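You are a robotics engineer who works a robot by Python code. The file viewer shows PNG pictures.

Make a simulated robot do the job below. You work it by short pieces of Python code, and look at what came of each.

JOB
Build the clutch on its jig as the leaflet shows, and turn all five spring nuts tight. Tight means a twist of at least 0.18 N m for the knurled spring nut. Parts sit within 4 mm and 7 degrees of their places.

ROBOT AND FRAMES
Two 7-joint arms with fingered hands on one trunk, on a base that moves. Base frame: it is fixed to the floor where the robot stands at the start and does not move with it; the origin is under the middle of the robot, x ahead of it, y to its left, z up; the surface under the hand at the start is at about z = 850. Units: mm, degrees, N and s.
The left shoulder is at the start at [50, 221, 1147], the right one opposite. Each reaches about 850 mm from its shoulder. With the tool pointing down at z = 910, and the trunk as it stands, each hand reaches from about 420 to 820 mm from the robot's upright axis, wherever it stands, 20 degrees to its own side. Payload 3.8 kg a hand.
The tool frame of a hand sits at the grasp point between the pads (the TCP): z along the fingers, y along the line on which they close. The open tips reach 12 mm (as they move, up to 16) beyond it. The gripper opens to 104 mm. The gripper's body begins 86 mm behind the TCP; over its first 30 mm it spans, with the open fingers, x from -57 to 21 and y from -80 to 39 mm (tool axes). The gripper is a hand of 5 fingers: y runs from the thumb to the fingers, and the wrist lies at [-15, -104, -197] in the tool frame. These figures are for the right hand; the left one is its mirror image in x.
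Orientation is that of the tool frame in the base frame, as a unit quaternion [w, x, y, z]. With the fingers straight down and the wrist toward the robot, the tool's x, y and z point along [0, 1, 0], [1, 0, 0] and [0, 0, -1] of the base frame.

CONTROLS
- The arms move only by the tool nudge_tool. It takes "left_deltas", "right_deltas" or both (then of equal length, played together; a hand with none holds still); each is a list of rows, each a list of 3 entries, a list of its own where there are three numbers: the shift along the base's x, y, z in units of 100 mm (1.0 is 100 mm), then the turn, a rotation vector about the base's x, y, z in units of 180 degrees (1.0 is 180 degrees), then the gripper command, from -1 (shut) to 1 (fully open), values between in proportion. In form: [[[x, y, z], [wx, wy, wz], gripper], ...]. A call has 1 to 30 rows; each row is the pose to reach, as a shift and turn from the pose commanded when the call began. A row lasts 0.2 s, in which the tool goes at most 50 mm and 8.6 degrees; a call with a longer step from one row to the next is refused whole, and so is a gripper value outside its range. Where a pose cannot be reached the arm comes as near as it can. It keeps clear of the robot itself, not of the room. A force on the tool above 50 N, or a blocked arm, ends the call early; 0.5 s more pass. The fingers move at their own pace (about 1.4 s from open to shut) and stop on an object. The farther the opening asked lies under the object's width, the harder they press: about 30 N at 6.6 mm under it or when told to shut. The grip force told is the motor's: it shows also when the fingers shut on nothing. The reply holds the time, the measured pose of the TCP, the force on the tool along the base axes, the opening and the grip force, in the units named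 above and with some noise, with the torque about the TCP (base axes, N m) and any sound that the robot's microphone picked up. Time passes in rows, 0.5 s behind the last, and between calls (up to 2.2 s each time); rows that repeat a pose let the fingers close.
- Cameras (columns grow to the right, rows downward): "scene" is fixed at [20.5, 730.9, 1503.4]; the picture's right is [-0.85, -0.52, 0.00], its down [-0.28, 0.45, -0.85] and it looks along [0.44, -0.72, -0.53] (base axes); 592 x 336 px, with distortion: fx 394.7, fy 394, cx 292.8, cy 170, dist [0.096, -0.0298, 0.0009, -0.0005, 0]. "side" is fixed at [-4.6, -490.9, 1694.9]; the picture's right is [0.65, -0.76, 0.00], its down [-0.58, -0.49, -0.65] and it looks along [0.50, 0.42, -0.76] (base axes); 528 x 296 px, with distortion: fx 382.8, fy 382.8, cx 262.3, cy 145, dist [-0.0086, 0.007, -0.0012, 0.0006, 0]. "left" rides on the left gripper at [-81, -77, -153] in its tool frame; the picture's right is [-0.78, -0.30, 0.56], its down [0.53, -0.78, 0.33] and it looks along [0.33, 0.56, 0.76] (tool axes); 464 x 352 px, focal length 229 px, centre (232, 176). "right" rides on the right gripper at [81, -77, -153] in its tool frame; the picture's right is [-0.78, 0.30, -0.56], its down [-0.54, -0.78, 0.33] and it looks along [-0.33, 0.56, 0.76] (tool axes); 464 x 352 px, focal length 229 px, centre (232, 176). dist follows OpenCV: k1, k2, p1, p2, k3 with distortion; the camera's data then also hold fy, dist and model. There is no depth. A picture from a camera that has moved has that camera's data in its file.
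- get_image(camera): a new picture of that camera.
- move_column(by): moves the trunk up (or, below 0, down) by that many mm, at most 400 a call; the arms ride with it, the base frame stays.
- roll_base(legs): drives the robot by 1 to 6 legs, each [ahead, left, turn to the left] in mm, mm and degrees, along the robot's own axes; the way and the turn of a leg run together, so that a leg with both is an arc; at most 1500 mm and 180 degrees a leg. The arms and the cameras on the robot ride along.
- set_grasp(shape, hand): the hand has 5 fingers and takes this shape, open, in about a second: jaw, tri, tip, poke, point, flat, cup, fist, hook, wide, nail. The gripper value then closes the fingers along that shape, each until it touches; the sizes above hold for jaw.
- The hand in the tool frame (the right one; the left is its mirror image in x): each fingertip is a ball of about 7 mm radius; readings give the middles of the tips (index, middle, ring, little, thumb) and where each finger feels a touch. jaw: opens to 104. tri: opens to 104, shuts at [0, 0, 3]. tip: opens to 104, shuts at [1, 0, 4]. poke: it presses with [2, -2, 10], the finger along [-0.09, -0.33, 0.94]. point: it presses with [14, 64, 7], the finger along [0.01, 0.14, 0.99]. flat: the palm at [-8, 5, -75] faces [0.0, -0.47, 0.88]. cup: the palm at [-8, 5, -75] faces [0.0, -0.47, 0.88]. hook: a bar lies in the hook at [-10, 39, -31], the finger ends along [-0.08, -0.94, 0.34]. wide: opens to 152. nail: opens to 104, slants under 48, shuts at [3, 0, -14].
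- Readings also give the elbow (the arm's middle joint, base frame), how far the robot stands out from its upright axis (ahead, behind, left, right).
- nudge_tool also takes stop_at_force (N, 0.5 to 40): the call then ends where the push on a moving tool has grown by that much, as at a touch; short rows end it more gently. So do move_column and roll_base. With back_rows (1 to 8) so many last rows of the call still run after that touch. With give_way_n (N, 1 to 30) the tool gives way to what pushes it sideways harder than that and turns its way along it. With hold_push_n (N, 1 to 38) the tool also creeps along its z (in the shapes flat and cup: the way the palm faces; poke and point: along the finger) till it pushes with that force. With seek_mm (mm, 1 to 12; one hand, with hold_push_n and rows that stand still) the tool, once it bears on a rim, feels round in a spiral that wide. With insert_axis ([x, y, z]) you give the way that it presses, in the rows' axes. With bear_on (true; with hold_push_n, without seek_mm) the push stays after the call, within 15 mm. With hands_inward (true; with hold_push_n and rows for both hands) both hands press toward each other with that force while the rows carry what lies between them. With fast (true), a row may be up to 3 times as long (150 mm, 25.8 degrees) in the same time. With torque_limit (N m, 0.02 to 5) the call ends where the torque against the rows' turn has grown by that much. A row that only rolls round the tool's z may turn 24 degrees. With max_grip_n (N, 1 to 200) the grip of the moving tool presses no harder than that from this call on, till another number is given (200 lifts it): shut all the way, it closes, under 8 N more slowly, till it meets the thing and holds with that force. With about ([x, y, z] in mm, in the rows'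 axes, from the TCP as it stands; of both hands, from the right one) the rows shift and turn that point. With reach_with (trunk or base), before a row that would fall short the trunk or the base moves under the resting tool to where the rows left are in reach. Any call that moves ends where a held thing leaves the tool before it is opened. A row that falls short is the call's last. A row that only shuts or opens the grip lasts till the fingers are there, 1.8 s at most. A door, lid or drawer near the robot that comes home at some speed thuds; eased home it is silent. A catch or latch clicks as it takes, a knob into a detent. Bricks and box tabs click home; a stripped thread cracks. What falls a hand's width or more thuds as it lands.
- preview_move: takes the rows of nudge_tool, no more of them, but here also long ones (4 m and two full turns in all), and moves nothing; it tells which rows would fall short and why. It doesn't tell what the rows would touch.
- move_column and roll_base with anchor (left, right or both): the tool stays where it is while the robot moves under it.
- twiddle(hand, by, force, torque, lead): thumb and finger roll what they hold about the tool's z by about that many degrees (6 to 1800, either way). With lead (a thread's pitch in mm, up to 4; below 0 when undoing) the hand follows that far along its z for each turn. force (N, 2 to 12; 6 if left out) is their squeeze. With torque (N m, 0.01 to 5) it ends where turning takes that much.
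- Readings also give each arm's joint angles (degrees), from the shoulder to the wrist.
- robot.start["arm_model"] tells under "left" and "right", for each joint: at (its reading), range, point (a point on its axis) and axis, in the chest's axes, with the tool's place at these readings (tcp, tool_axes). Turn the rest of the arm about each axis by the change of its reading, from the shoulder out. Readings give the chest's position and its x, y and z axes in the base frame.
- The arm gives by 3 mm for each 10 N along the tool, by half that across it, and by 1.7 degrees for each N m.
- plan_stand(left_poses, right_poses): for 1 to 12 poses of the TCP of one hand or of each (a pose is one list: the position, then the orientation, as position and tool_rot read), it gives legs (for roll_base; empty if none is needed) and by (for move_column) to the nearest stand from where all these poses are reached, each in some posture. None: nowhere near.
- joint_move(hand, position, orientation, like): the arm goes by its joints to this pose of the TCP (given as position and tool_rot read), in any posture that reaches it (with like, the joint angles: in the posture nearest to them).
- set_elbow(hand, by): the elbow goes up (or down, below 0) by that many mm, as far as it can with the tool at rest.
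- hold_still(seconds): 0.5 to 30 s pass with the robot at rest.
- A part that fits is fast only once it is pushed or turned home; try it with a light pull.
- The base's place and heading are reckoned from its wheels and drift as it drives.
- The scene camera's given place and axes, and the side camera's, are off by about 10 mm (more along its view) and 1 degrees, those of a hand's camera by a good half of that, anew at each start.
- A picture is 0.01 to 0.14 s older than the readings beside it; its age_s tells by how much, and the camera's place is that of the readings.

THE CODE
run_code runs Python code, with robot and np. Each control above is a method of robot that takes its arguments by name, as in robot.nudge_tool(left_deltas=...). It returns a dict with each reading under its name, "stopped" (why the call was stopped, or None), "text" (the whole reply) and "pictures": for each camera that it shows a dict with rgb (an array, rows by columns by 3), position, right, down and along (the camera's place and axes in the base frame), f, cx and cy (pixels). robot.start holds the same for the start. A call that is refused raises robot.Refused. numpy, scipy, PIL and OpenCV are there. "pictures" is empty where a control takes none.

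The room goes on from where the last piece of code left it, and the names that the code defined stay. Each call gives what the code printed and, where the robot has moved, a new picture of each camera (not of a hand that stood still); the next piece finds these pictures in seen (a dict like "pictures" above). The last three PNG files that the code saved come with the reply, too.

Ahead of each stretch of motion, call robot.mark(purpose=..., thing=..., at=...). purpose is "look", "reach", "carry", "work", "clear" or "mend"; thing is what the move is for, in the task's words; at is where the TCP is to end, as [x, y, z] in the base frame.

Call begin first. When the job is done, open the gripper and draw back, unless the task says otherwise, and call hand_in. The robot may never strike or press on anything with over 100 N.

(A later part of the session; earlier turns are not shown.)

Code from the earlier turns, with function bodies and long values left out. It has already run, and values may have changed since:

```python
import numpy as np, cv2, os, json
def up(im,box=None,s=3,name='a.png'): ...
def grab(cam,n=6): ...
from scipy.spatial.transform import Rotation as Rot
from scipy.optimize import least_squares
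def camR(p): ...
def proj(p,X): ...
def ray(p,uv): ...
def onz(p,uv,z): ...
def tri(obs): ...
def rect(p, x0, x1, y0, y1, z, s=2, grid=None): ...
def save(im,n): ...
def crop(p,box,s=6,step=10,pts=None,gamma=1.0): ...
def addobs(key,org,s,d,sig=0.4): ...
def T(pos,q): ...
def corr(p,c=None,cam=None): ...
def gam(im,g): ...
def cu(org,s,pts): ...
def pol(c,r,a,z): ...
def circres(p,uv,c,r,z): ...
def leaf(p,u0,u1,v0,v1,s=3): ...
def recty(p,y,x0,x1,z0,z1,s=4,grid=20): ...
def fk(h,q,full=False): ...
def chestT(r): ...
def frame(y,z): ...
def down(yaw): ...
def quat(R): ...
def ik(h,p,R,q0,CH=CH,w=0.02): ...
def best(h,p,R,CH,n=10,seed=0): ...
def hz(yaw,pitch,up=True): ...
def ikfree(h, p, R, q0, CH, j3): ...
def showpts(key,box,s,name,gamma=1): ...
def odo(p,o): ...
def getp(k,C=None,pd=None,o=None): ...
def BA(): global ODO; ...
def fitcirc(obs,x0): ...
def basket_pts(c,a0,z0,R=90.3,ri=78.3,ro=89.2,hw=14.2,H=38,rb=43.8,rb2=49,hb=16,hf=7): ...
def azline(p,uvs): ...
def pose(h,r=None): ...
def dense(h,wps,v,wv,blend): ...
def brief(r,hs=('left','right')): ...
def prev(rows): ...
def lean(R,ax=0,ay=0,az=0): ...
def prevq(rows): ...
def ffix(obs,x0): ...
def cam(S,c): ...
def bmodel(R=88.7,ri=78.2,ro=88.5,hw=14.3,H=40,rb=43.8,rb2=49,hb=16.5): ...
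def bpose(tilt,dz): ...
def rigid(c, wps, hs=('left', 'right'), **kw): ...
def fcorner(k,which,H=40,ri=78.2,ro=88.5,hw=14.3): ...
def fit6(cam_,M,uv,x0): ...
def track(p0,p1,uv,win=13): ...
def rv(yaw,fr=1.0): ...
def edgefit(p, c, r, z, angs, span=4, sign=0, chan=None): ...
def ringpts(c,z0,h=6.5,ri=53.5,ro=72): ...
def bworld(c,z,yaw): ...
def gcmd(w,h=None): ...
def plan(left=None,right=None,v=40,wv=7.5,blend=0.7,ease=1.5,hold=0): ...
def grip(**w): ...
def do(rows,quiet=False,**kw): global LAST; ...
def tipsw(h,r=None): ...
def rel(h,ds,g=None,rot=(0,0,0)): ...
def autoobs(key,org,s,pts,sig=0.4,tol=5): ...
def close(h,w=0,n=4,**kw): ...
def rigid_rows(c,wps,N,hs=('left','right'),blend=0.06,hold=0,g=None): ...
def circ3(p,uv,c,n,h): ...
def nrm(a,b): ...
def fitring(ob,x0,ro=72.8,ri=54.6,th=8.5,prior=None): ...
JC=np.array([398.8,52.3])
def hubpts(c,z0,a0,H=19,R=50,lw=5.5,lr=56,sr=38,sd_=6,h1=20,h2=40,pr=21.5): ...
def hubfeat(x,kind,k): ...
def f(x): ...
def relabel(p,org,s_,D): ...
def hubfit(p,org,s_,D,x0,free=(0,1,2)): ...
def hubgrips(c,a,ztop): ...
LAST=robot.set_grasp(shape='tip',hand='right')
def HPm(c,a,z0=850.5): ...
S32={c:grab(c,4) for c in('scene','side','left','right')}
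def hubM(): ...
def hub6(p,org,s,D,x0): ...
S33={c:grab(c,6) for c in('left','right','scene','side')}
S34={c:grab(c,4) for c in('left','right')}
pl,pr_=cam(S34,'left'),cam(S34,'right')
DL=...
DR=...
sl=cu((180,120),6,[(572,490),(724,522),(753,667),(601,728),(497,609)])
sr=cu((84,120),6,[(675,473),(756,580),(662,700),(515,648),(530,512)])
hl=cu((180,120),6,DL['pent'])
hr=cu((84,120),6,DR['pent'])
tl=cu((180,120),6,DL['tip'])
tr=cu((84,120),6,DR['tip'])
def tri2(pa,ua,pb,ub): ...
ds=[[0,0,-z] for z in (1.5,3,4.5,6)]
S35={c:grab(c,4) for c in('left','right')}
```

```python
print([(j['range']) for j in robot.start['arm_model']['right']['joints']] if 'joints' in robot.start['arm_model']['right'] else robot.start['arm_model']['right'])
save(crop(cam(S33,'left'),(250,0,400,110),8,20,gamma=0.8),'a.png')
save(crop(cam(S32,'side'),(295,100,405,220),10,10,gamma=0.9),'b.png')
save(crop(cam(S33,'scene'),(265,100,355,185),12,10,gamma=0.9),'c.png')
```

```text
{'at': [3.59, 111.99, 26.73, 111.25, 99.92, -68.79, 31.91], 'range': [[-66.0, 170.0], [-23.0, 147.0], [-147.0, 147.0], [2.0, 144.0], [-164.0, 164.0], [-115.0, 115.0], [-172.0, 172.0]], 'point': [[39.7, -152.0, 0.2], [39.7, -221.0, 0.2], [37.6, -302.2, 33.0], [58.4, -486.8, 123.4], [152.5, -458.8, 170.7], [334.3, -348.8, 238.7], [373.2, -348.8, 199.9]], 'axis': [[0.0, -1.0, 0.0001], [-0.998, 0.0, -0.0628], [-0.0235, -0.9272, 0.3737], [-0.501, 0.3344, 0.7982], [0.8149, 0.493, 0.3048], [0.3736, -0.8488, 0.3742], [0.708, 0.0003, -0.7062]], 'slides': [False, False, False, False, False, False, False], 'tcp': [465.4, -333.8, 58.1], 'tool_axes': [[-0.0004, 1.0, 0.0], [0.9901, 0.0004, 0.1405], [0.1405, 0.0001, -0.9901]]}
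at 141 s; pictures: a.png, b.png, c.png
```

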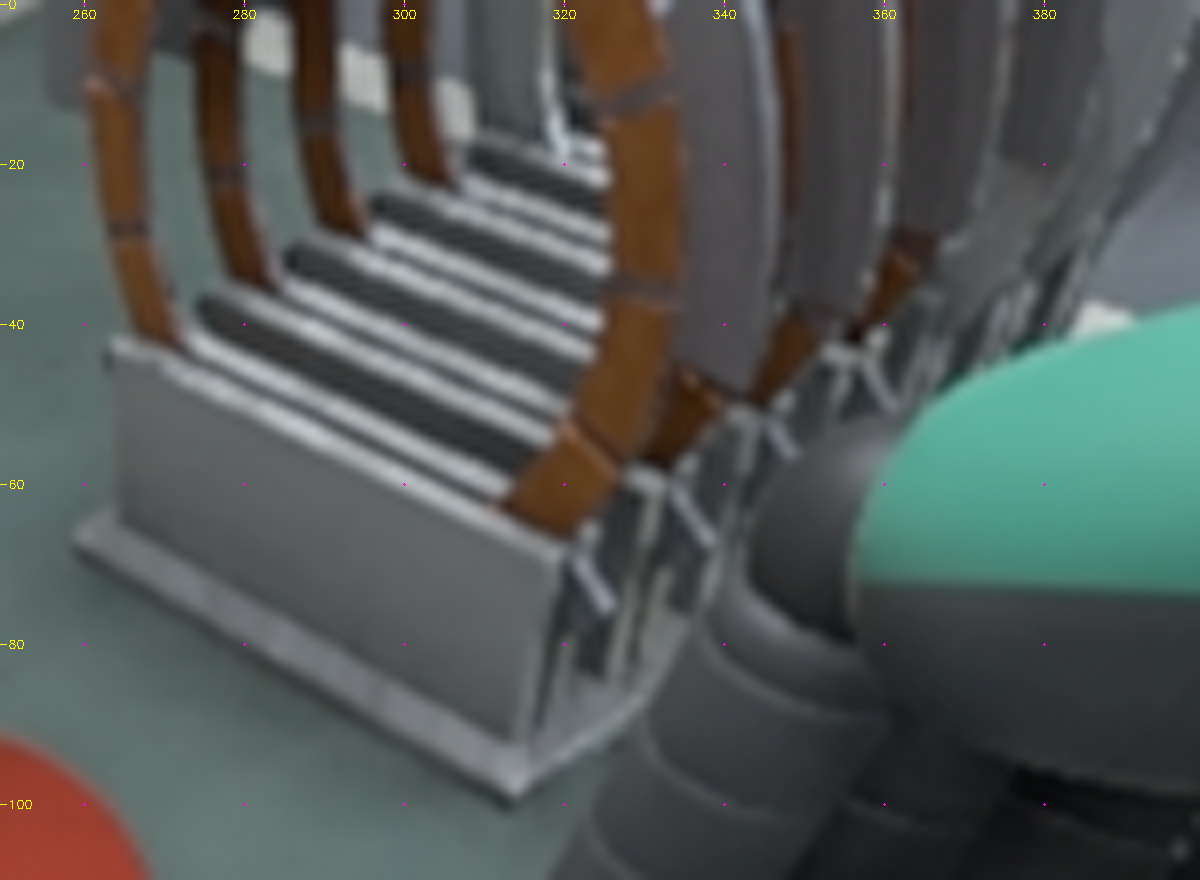

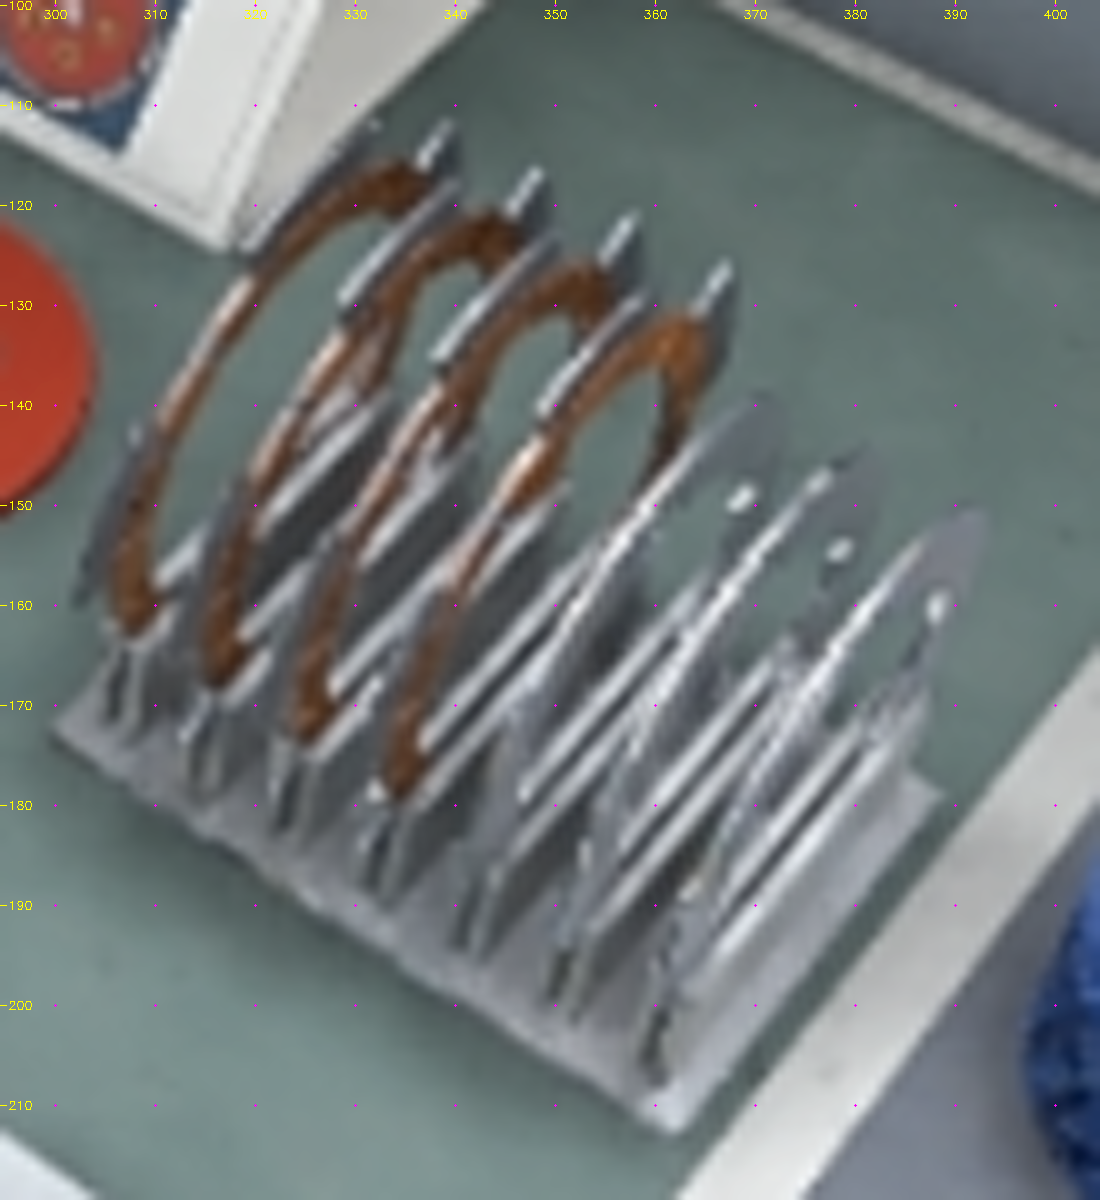

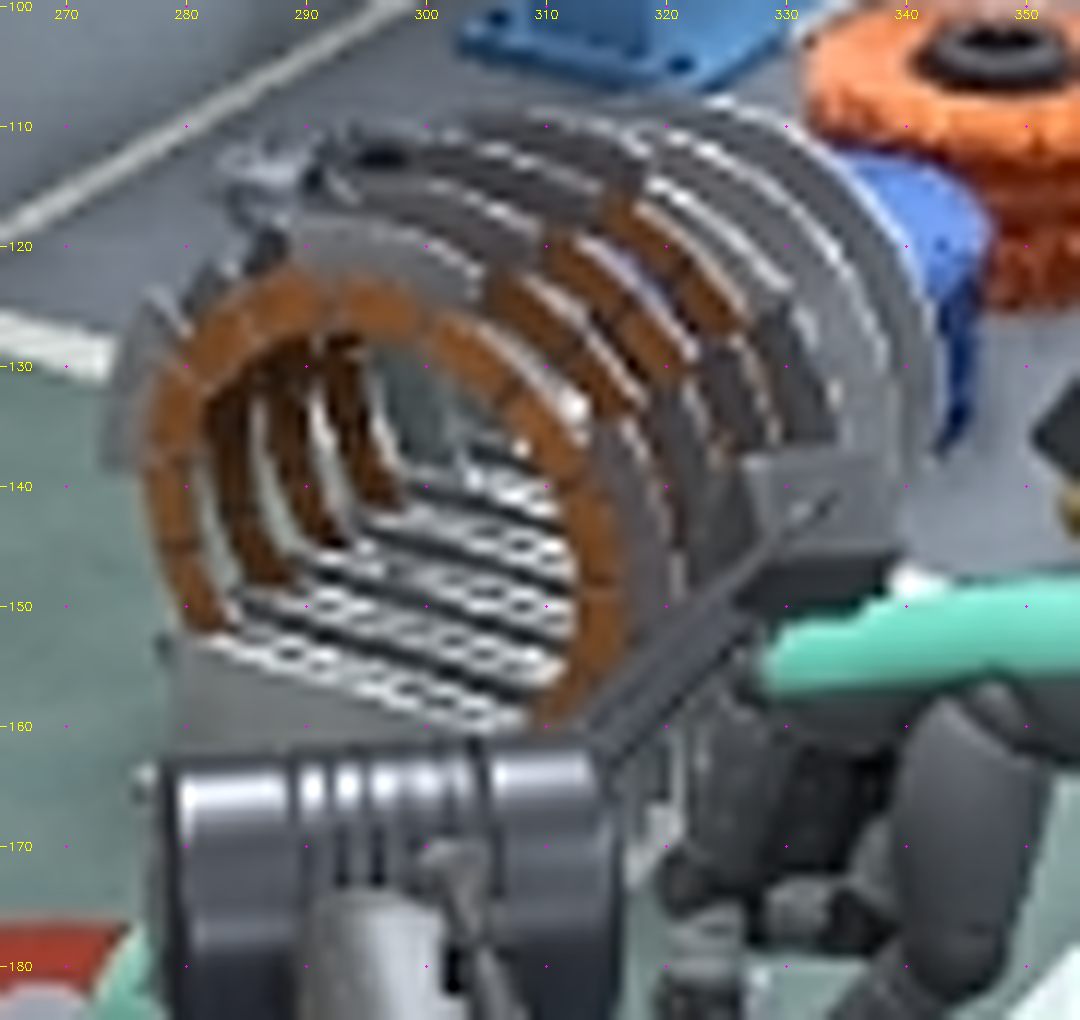

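```python
PR,PL,PSC,PSI=cam(S33,'right'),cam(S33,'left'),cam(S33,'scene'),cam(S32,'side')
obsF=[(PR,cu((300,0),7,[(610,86),(762,253),(725,590),(540,915),(426,153),(258,382)]),[(1,-1),(1,1),(2,-1),(2,1),(0,1),(0,-1)]),
      (PSC,cu((265,100),12,[(295,222),(487,280),(155,290),(102,468)]),[(1,-1),(1,1),(0,1),(0,-1)]),
      (PSI,cu((295,100),10,[(375,122),(243,247),(137,430),(78,607),(447,122)]),[(1,-1),(1,1),(2,-1),(2,1),(0,1)]),
      (PL,cu((250,0),8,[(612,610),(745,395),(48,105)]),[(3,-1),(2,1),(0,-1)])]
def vp(x,r,a):
    a=np.radians(np.asarray(a,float)+x[3]); u=r*np.cos(a); w=r*np.sin(a)
    return np.stack([x[0]+u,x[1]+u*np.radians(x[4])+w*np.radians(x[5]),x[2]+w],-1)
def f(x): return np.concatenate([(proj(p,vp(x,x[6],[18+72*k+s*x[7] for k,s in L]))-uv).ravel() for p,uv,L in obsF])
s=least_squares(f,[610,-173,942,0,0,0,88,20],loss='soft_l1'); print(np.round(s.x,1),np.round(s.fun,1)); XF=s.x
aa=np.arange(0,360,6)
def fover(p,x): return proj(p,np.vstack([vp(x,57.5,aa),vp(x,75,aa)]+[vp(x,x[6],18+72*k+np.linspace(-x[7],x[7],5)) for k in range(5)]))
save(crop(PR,(300,0,464,190),7,20,gamma=0.8,pts=fover(PR,XF)),'a.png')
CH=chestT(LAST)
def hs(phi): return frame([0,-1,0],[np.cos(np.radians(phi)),0,-np.sin(np.radians(phi))])
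for phi in(40,50,60,70):
    for y,z in((-173,1022),(-257,1022),(-341,997)):
        o=best('right',[610,y,z],hs(phi),CH,6); print('pick',phi,y,round(o[0]),np.round(o[1]))
for yaw in(76,86,96,106):
    for z in(925,990):
        o=best('right',pol(JC,80,306,z),hz(yaw,0),CH,8); print('place',yaw,z,round(o[0]),np.round(o[1]),np.round(o[2][3]),np.round(o[2][5]))
```

```text
[ 608.5 -173.7  940.6   -0.3    0.1    0.3   88.1   19.3] [ 0.2 -0.1 -0.2  0.7  0.5  0.1 -0.5  0.6  0.2  0.6  0.3 -1.2 -0.9  0.1 -0.4 -0.4 -0.2  0.4  0.1  0.  -0.  -0.1  0.1 -0.1 -0.1 -0.8 -0.1 -0.  -0.1 -0.2 -0.   0.1  0.1 -0.8  0.   0.3]
pick 40 -173 20 [ 58.  -3. -23.  77. -36. -94. 116.]
pick 40 -257 21 [ 53.  -2.  -9.  83. -39. -87. 105.]
pick 40 -341 19 [ 50.  -4.   6.  84. -41. -75.  94.]
pick 50 -173 11 [  69.    4.  -35.   70.  -17. -104.  118.]
pick 50 -257 16 [ 63.   9. -23.  76. -22. -99. 108.]
pick 50 -341 27 [ 56.   4.  -2.  77. -32. -87.  94.]
pick 60 -173 8 [  79.    6.  -43.   59.   -2. -107.  117.]
pick 60 -257 10 [  73.   13.  -33.   66.   -7. -105.  108.]
pick 60 -341 19 [ 64.  -4.   8.  68. -44. -89.  83.]
pick 70 -173 9 [  94.    5.  -65.   42.   26. -106.  119.]
pick 70 -257 15 [  76.   -8.    1.   51.  -44. -100.   87.]
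pick 70 -341 19 [ 72.   1.   2.  54. -38. -96.  83.]
place 76 925 24 [ 31.   7.  -9.  99.  58. -91. 129.] [  90. -252.  889.] [ 384. -200. 1029.]
place 76 990 25 [ 39.  15. -15. 102.  66. -90. 140.] [ 121. -290.  917.] [ 384. -200. 1094.]
place 86 925 21 [ 37.  10. -11.  90.  66. -94. 121.] [ 117. -267.  908.] [ 417. -208. 1029.]
place 86 990 22 [ 45.  17. -17.  93.  75. -93. 130.] [ 142. -298.  937.] [ 417. -208. 1094.]
place 96 925 18 [ 44.  12. -15.  80.  73. -97. 112.] [ 144. -274.  931.] [ 452. -210. 1029.]
place 96 990 18 [ 52.  17. -21.  83.  82. -97. 121.] [ 164. -299.  960.] [ 452. -210. 1094.]
place 106 925 13 [  52.   12.  -20.   68.   78. -102.  103.] [ 171. -273.  959.] [ 486. -206. 1029.]
place 106 990 13 [  59.   16.  -25.   72.   87. -102.  111.] [ 187. -292.  986.] [ 486. -206. 1094.]
at 141 s; pictures: a.png
```

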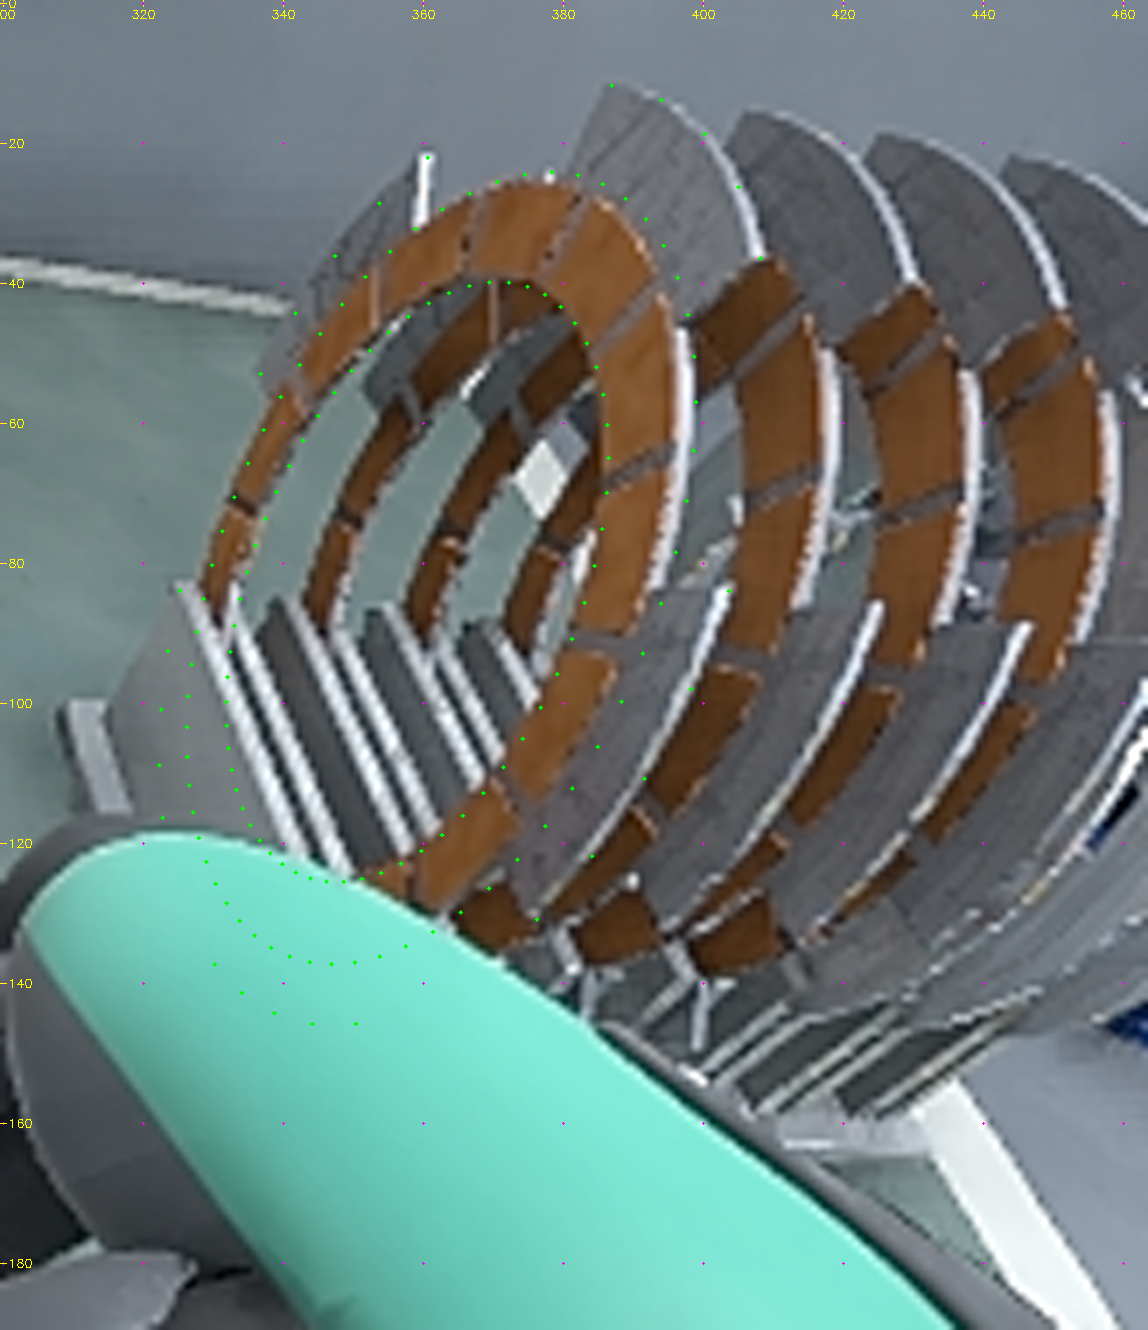

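```python
pl,pr_=cam(S34,'left'),cam(S34,'right')
save(crop(pr_,(0,20,200,230),5,20,gamma=0.6),'a.png'); save(crop(pl,(60,100,260,310),5,20,gamma=0.6),'b.png')
pL=np.array([423.3,84.8,940.5]); RL=pose('left')[1]
for nm,a,b in(('thumb IP',(129.5,188),(233,230)),('thumb MP',(75,168),(147,228)),('idx DIP',(156,158),(221,194)),('idx PIP',(149,128),(198,168)),('idx MCP',(116,65),(155,134))):
    X,e=tri2(pr_,a,pl,b); print(nm,np.round(RL.T@(X-pL),1),round(e,1))
```

```text
thumb IP [ -5.5 -17.1 -15.2] 0.3
thumb MP [ 44.8  -3.7 -35.5] 22.7
idx DIP [-0.4 18.8 -6. ] 1.2
idx PIP [ -0.8  33.1 -28.3] 2.9
idx MCP [-10.1  32.4 -76.8] 0.5
at 141 s; pictures: a.png, b.png
```

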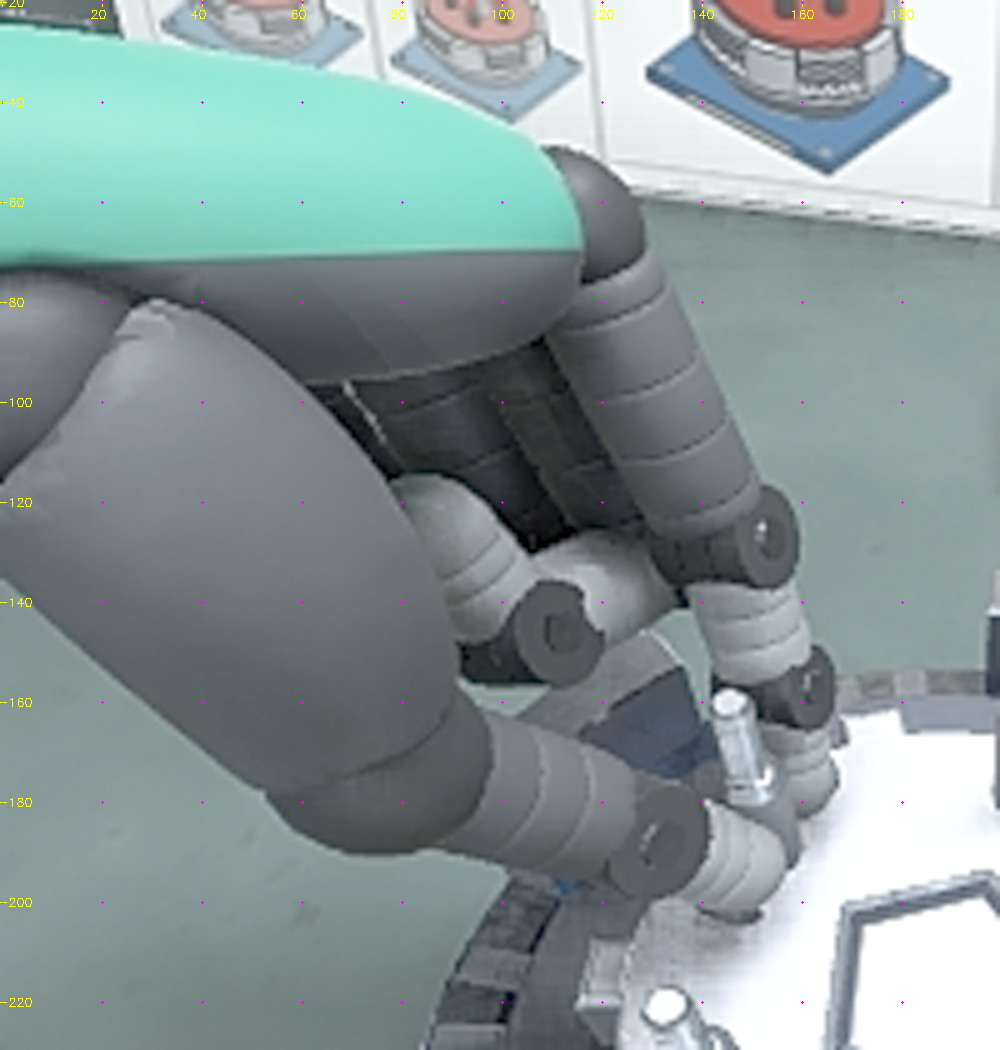

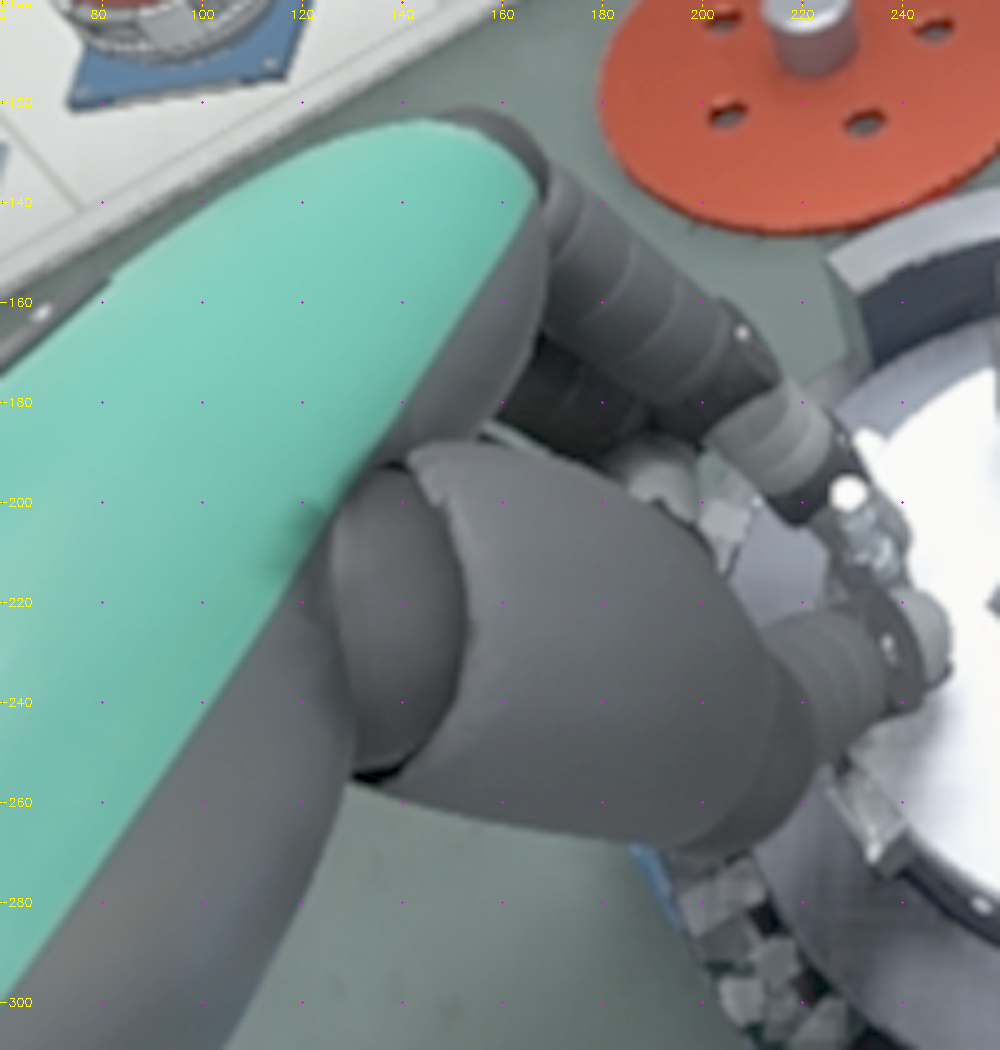

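```python
def gph(phi,ln): return lean(hs(phi),ax=-ln)
for phi,ln in((60,0),(60,8),(55,8),(50,8)):
    for y,z in((-173,1022),(-173,1075),(-341,997)):
        o=best('right',[608,y,z],gph(phi,ln),CH,6); print('pick',phi,ln,y,z,round(o[0]),np.round(o[1]))
# virtual hand camera
def vcam(h,p,R,ref=None):
    ref=ref or (cam(S35,h),)+pose(h); c,p0,R0=ref; Q=R@R0.T; d=dict(c)
    d['position']=Q@(c['position']-p0)+p
    for k in('right','down','along'): d[k]=Q@c[k]
    return d
REF={h:(cam(S35,h),)+pose(h) for h in('left','right')}
for pL,yaw,ln in(((400,215,1000),-45,27),((380,205,990),-35,27),((360,200,990),-30,20),((370,200,980),-20,27)):
    R=Rot.from_euler('z',yaw+20,degrees=True).as_matrix()@lean(pose('left')[1],ay=(27-ln)*1.0)
    c=vcam('left',np.array(pL,float),R,REF['left']); print(pL,yaw,np.round(R[:,2],2),np.round(c['position']),np.round(proj(c,np.vstack([[*JC,930],pol(JC,88,[36,126,216,306],930)]))).tolist(),round(best('left',pL,R,CH,4)[0]))
```

```text
pick 60 0 -173 1022 7 [  79.    6.  -43.   59.   -2. -108.  117.]
pick 60 0 -173 1075 6 [  93.   11.  -62.   57.   21. -109.  124.]
pick 60 0 -341 997 19 [ 64.  -4.   8.  68. -44. -89.  83.]
pick 60 8 -173 1022 7 [  78.   -1.  -38.   52.  -17. -108.  115.]
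pick 60 8 -173 1075 7 [ 101.    8.  -78.   50.   30. -108.  129.]
pick 60 8 -341 997 17 [ 66.  12. -20.  65. -25. -98. 100.]
pick 55 8 -173 1022 7 [  76.    2.  -42.   58.  -15. -108.  120.]
pick 55 8 -173 1075 5 [  81.   -0.  -39.   56.  -17. -110.  115.]
pick 55 8 -341 997 21 [ 61.   8. -13.  70. -33. -94.  99.]
pick 50 8 -173 1022 9 [  71.    1.  -38.   63.  -23. -106.  120.]
pick 50 8 -173 1075 6 [  78.    2.  -40.   62.  -18. -109.  118.]
pick 50 8 -341 997 26 [ 57.   3.  -6.  74. -41. -88.  99.]
(400, 215, 1000) -45 [-0.32 -0.33 -0.89] [ 348.  264. 1163.] [[297.0, 133.0], [232.0, 146.0], [321.0, 190.0], [364.0, 119.0], [280.0, 91.0]] 23
(380, 205, 990) -35 [-0.26 -0.38 -0.89] [ 321.  244. 1153.] [[301.0, 134.0], [231.0, 139.0], [312.0, 196.0], [376.0, 128.0], [293.0, 89.0]] 31
(360, 200, 990) -30 [-0.17 -0.3  -0.94] [ 287.  216. 1151.] [[301.0, 123.0], [231.0, 130.0], [305.0, 188.0], [384.0, 115.0], [298.0, 75.0]] 26
(370, 200, 980) -20 [-0.15 -0.43 -0.89] [ 303.  222. 1143.] [[324.0, 139.0], [250.0, 130.0], [316.0, 206.0], [412.0, 149.0], [330.0, 89.0]] 26
at 141 s; pictures: none, as the robot has not moved
```

```python
pl0,Rl0=pose('left'); pr0,Rr0=pose('right')
robot.mark(purpose='clear',thing='hub',at=(pr0+[0,-8,48]).tolist())
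r=do({**rel('left',[[0,0,3]]*2,g=26),**rel('right',[[0,0,3]]*2,g=26)},quiet=True)
print(r['left_width'],r['right_width'],r['left_force'],r['right_force'])
PHI,LN=58,8
Rg=gph(PHI,LN); gF=np.array([608.5,-173.7,940.6+78])-3*Rg[:,2]+[0,1.0,0]
pre=gF-34*hs(PHI)[:,2]
RLp=Rot.from_euler('z',-15,degrees=True).as_matrix()@Rl0
rows=plan(left=[(pl0+[2,8,42],Rl0,26,14),(pl0+[-8,50,58],None,26),((385,205,995),RLp,26),(None,None,26),],
          right=[(pr0+[-2,-8,42],Rr0,26,14),((430,-40,1030),Rot.from_rotvec(0.3*Rot.from_matrix(Rg@Rr0.T).as_rotvec()).as_matrix()@Rr0,20),(pre+[-25,6,18],Rg,12),(pre,Rg,12,20)])
prevq(rows)
```

```text
18.4 27.3 [-0.4, -0.7, 2.7] [1.2, -0.4, 2.1]
[17, 17] ['every row is in reach']
at 142 s; pictures: scene, right, left, side
```

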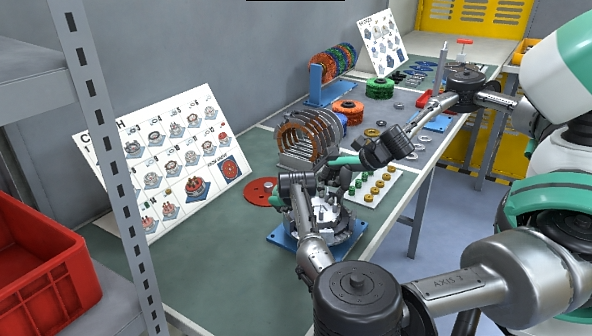

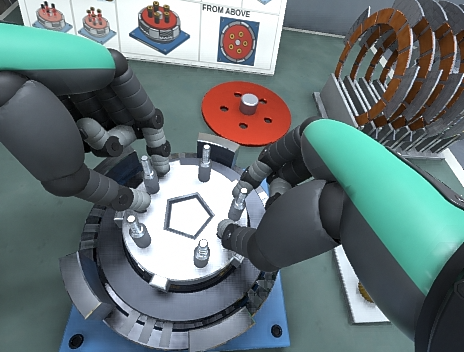

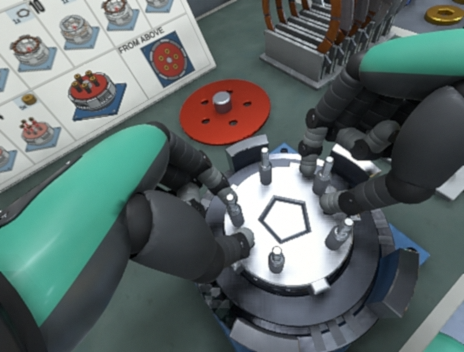

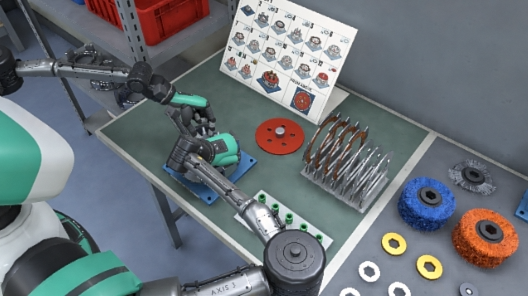

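```python
robot.mark(purpose='reach',thing='first friction plate',at=pre.tolist())
r=do(rows); print(pre, r['right_fingertips'])
S36={c:grab(c,6) for c in('left','right','side','scene')}
p=cam(S36,'right'); save(crop(p,(120,100,400,352),4,20,gamma=0.8,pts=fover(p,XF)),'a.png')
save(crop(cam(S36,'left'),(200,50,420,240),5,20),'b.png')
```

```text
t 145.7 stopped: None
  left [386.  205.7 995.2] z [-0.26 -0.38 -0.89] y [ 0.82 -0.58  0.01] F [-0.7, -0.5, 0.7] M [-0.02, 0.0, 0.02] w 25.7 gf 0.0 q [ 96  74 -86 104 120 -57  -4]
  right [ 588.  -173.4 1049.9] z [ 0.53 -0.13 -0.84] y [-0.07 -0.99  0.12] F [0.4, -0.3, 0.3] M [0.0, -0.03, 0.0] w 11.9 gf 0.2 q [ 103   15  -90   63   42 -108  142]
  > left joints allow a turn about the tool's z of: [100.0, -180.0]
  > right joints allow a turn about the tool's z of: [40.0, -130.0]
[ 588.91 -172.28 1049.95] [[1.2, 13.4, 4.0], [-9.5, -4.2, -46.8], [-24.7, -6.8, -56.2], [-36.2, -7.9, -61.2], [0.6, -13.8, 3.1]]
at 146 s; pictures: scene, right, left, side, a.png, b.png
```

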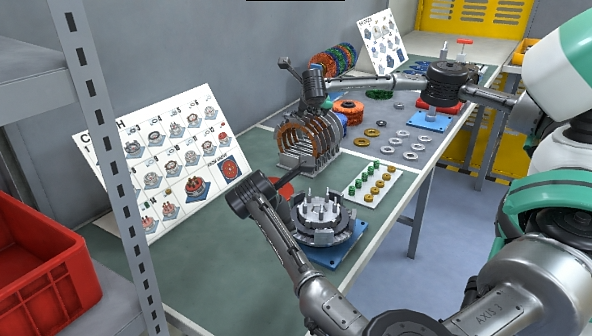

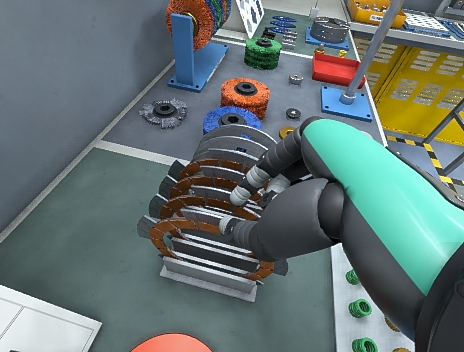

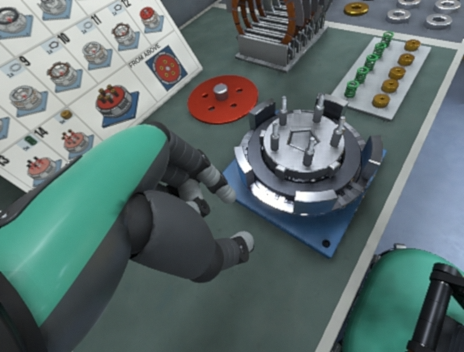

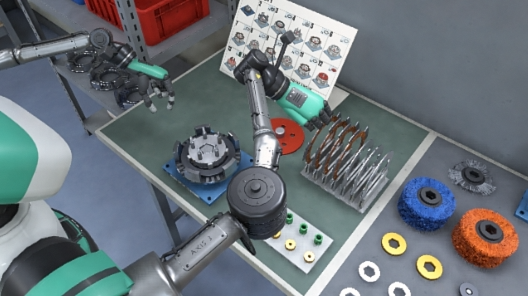

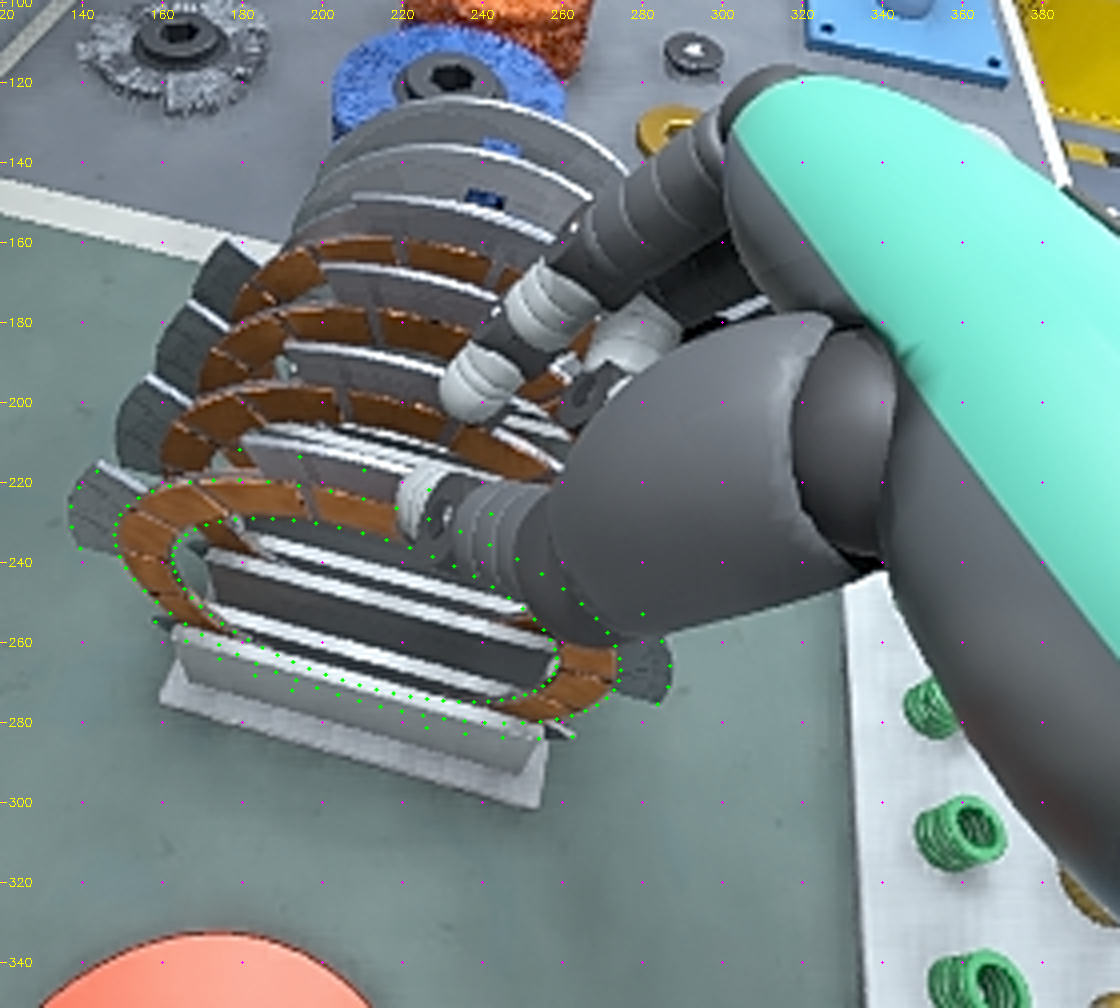

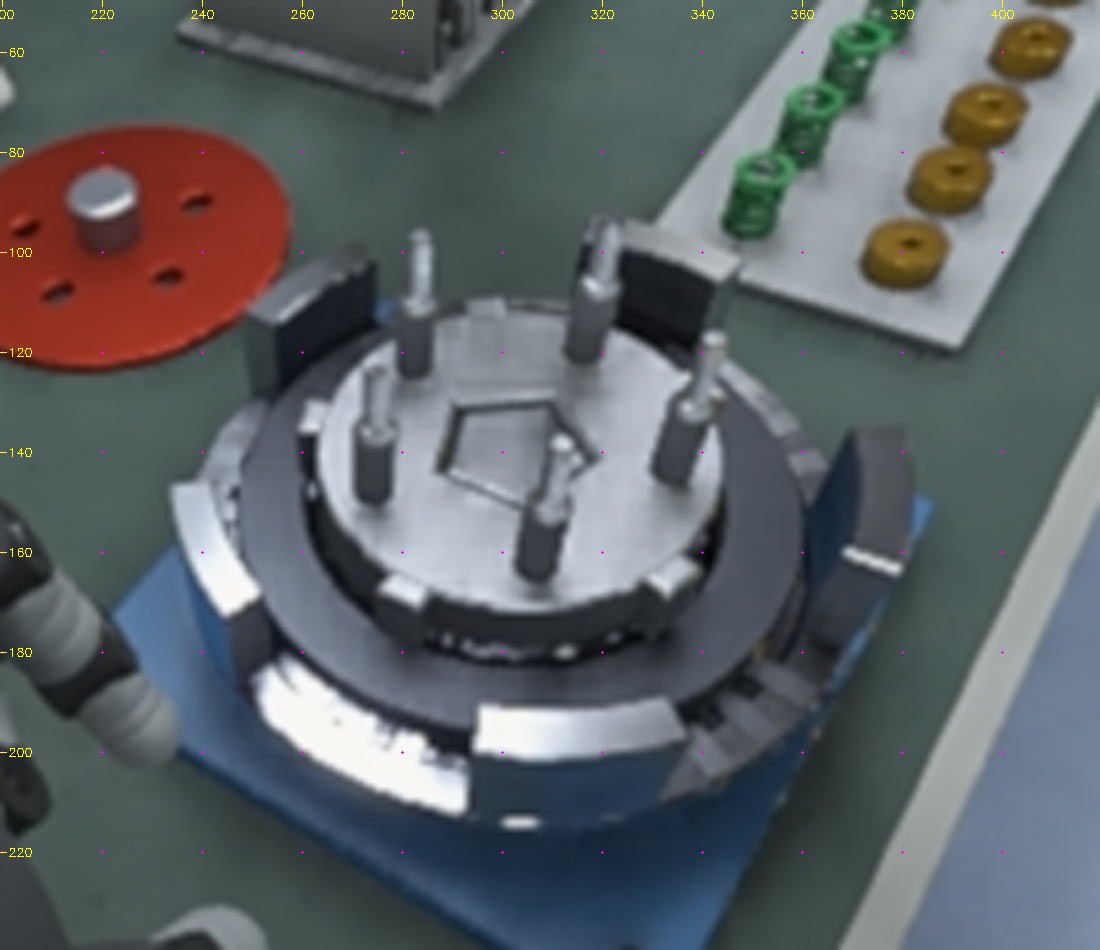

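```python
p=cam(S36,'right'); save(crop(p,(130,115,300,295),7,10,gamma=0.8),'a.png')
save(crop(cam(S36,'side'),(295,100,405,220),10,10,gamma=0.9),'b.png')
```

```text
at 146 s; pictures: a.png, b.png
```

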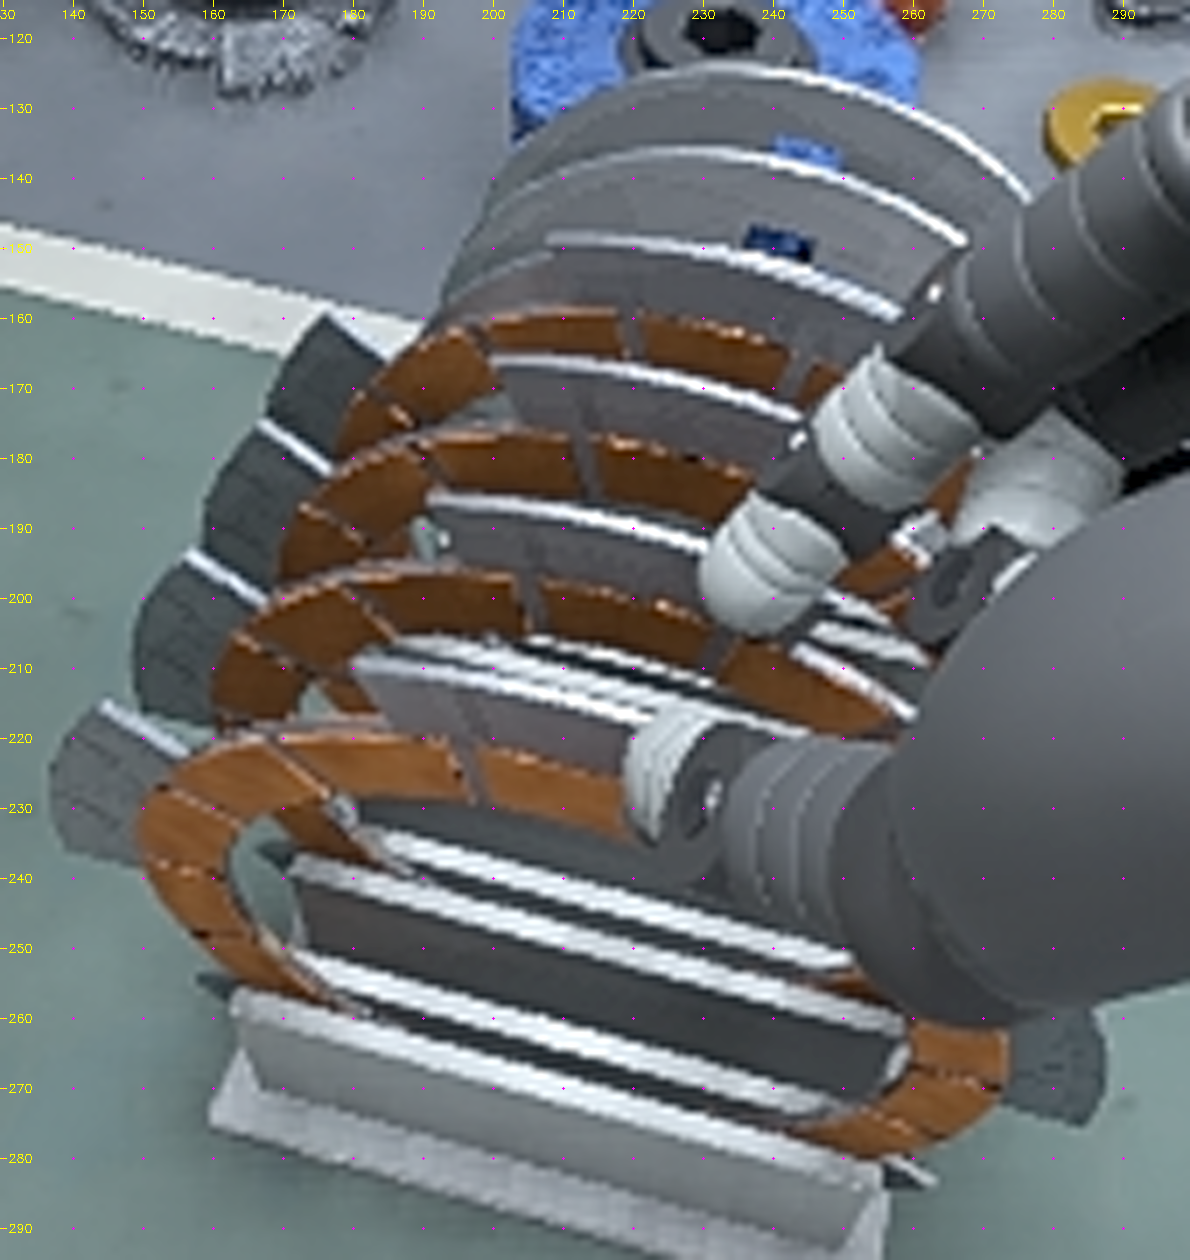

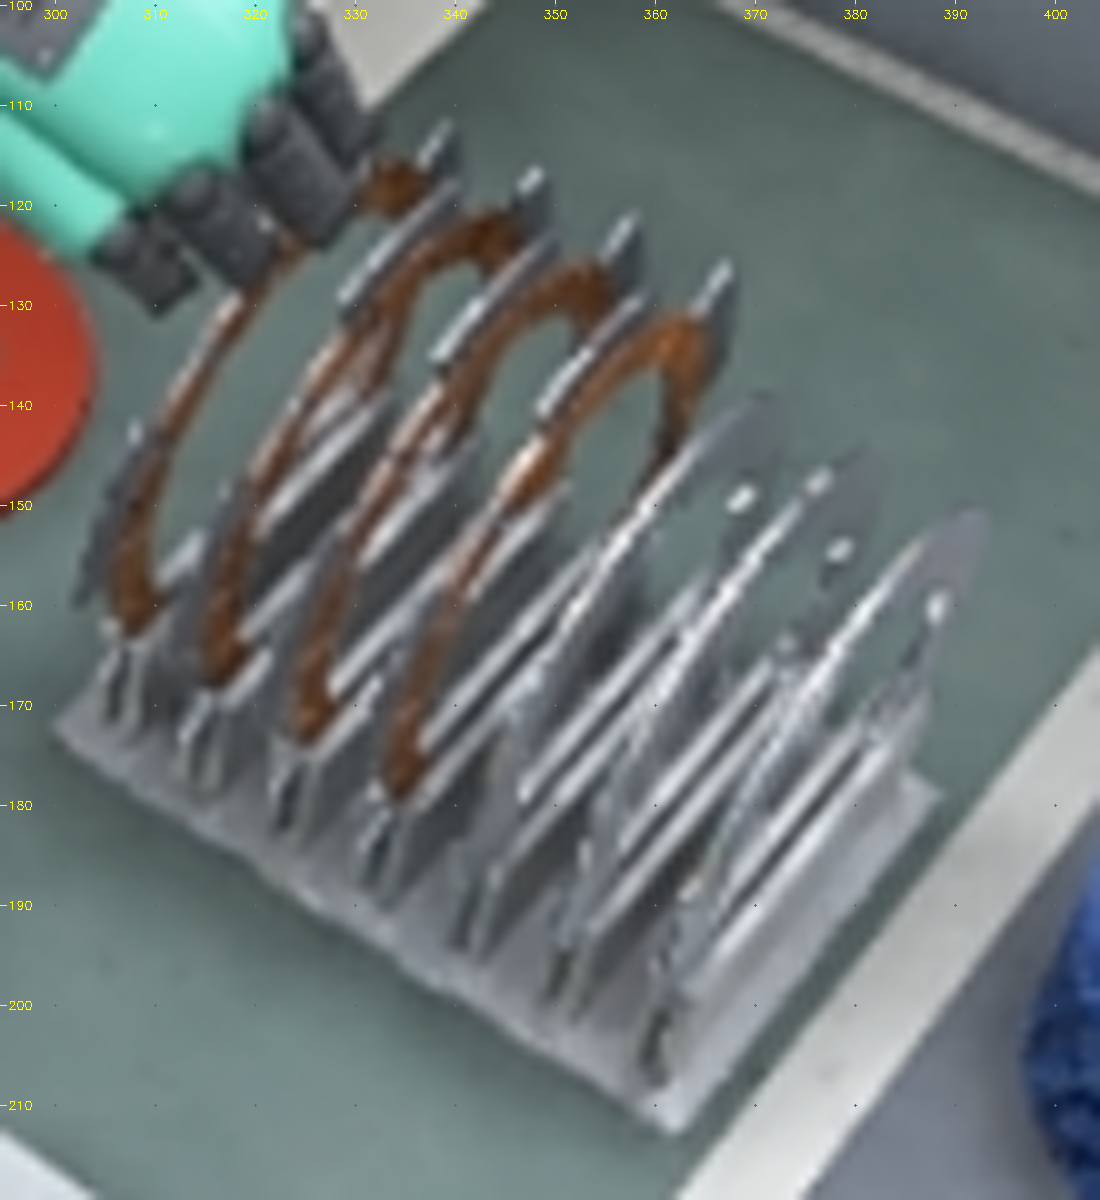

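```python
P36=cam(S36,'right'); C=lambda L:cu((130,115),7,L)
obsF2=[(P36,C([(354,663),(104,705),(72,846),(1083,1122),(935,1182),(198,978)]),[(1,-1),(0,1),(0,-1),(2,1),(3,-1),(4,1)])]
def f(x): return np.concatenate([w*(proj(p,vp(x,x[6],[18+72*k+s*x[7] for k,s in L]))-uv).ravel() for O,w in((obsF,0.6),(obsF2,1.5)) for p,uv,L in O])
s=least_squares(f,XF,loss='soft_l1'); print(np.round(s.x,1),np.round(s.fun,1)); XF=s.x
print('top',np.round(vp(XF,78,90),1))
# others: ray to known height
for nm,a,b in(('F1',(354,663),(104,705)),('F2',(430,496),(187,555)),('F3',(494,359),(262,424)),('F4',(548,238),(327,313))):
    za=vp(XF,XF[6],90-XF[7])[2]; zb=vp(XF,XF[6],18+XF[7])[2]
    print(nm,np.round(onz(P36,C([a]),za),1),np.round(onz(P36,C([b]),zb),1))
print(np.round(vp(XF,XF[6],[90-XF[7],18+XF[7]]),1))
# steel rims: circles in the planes y=const
Cs=lambda L:cu((295,100),10,L); Cc=lambda L:cu((265,100),12,L)
def ony(p,uv,y):
    d=ray(p,uv); t=(y-p['position'][1])/d[:,1]; return p['position']+d*t[:,None]
PS36=cam(S36,'side')
RIM={'S3':[(P36,C([(640,88),(740,66),(850,84),(950,124),(1030,196),(560,142)])),(PS36,Cs([(915,548),(870,603),(828,657),(790,708)])),(PSC,Cc([(725,102),(800,135),(870,197),(915,265)]))],
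     'S2':[(P36,C([(540,190),(620,157),(700,150),(800,161),(900,198),(965,240)])),(PS36,Cs([(820,483),(760,552),(715,600),(680,655)])),(PSC,Cc([(690,140),(760,180),(830,250),(875,330)]))],
     'S1':[(P36,C([(450,295),(500,272),(550,257)])),(PS36,Cs([(700,445),(660,488),(615,543),(575,605)])),(PSC,Cc([(655,185),(720,222),(785,290)]))]}
def rimres(x,R,O):
    out=[]
    for p,uv in O:
        Q=proj(p,vp(np.r_[x,0,0,0],R,np.arange(-30,210,0.25))); 
        T=np.gradient(Q,axis=0); T/=np.linalg.norm(T,axis=1)[:,None]
        for u in uv:
            i=np.argmin(np.linalg.norm(Q-u,axis=1)); out.append(np.cross(T[i],u-Q[i]))
    return np.array(out)
for k,y in(('S3',-342),('S2',-314),('S1',-286)):
    s=least_squares(lambda x:rimres(x,74,RIM[k]),[608.5,y,930],diff_step=1e-4,loss='soft_l1'); print(k,np.round(s.x,1),np.round(s.fun,1))
```

```text
[ 608.6 -174.9  940.4   -0.3   -0.1   -0.3   88.5   19.4] [ 1.  -0.1  0.9  0.5  1.1  0.1 -0.1  0.6  0.9  0.3  0.6 -0.7 -0.4 -0.2 -0.  -0.4  0.   0.   0.1 -0.1  0.5  0.1  0.4  0.2  0.2 -0.3  0.   0.2  0.4 -0.   0.2  0.2  0.3 -0.4  0.3  0.1 -0.5  0.6 -0.2
  0.2 -0.1  0.1 -0.3  0.3 -0.5  0.1  0.6 -0. ]
top [ 609.  -175.3 1018.4]
F1 [[ 638.3 -175.8 1023.7]] [[ 679.2 -175.5  993.8]]
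F2 [[ 638.4 -204.4 1023.7]] [[ 679.5 -203.4  993.8]]
F3 [[ 638.2 -232.  1023.7]] [[ 679.5 -231.7  993.8]]
F4 [[ 638.5 -260.1 1023.7]] [[ 679.2 -259.1  993.8]]
[[ 638.4 -175.3 1023.7]
 [ 679.2 -175.3  993.8]]
S3 [ 603.6 -341.7  930.4] [ 0.1 -1.1 -0.6 -0.5  0.9  1.7 -0.  -0.2  0.   0.3  0.1  0.3  0.5  0.6]
S2 [ 606.  -313.9  931.3] [ 0.7 -0.1 -0.3 -0.6 -0.4  0.1 -0.4 -0.3  0.5  0.4  0.3  0.6  0.6  0.5]
S1 [ 608.3 -285.8  930.2] [-0.3  0.2  0.1 -0.3 -0.1  0.2  0.2  0.1 -0.1 -0.2]
at 146 s; pictures: none, as the robot has not moved
```

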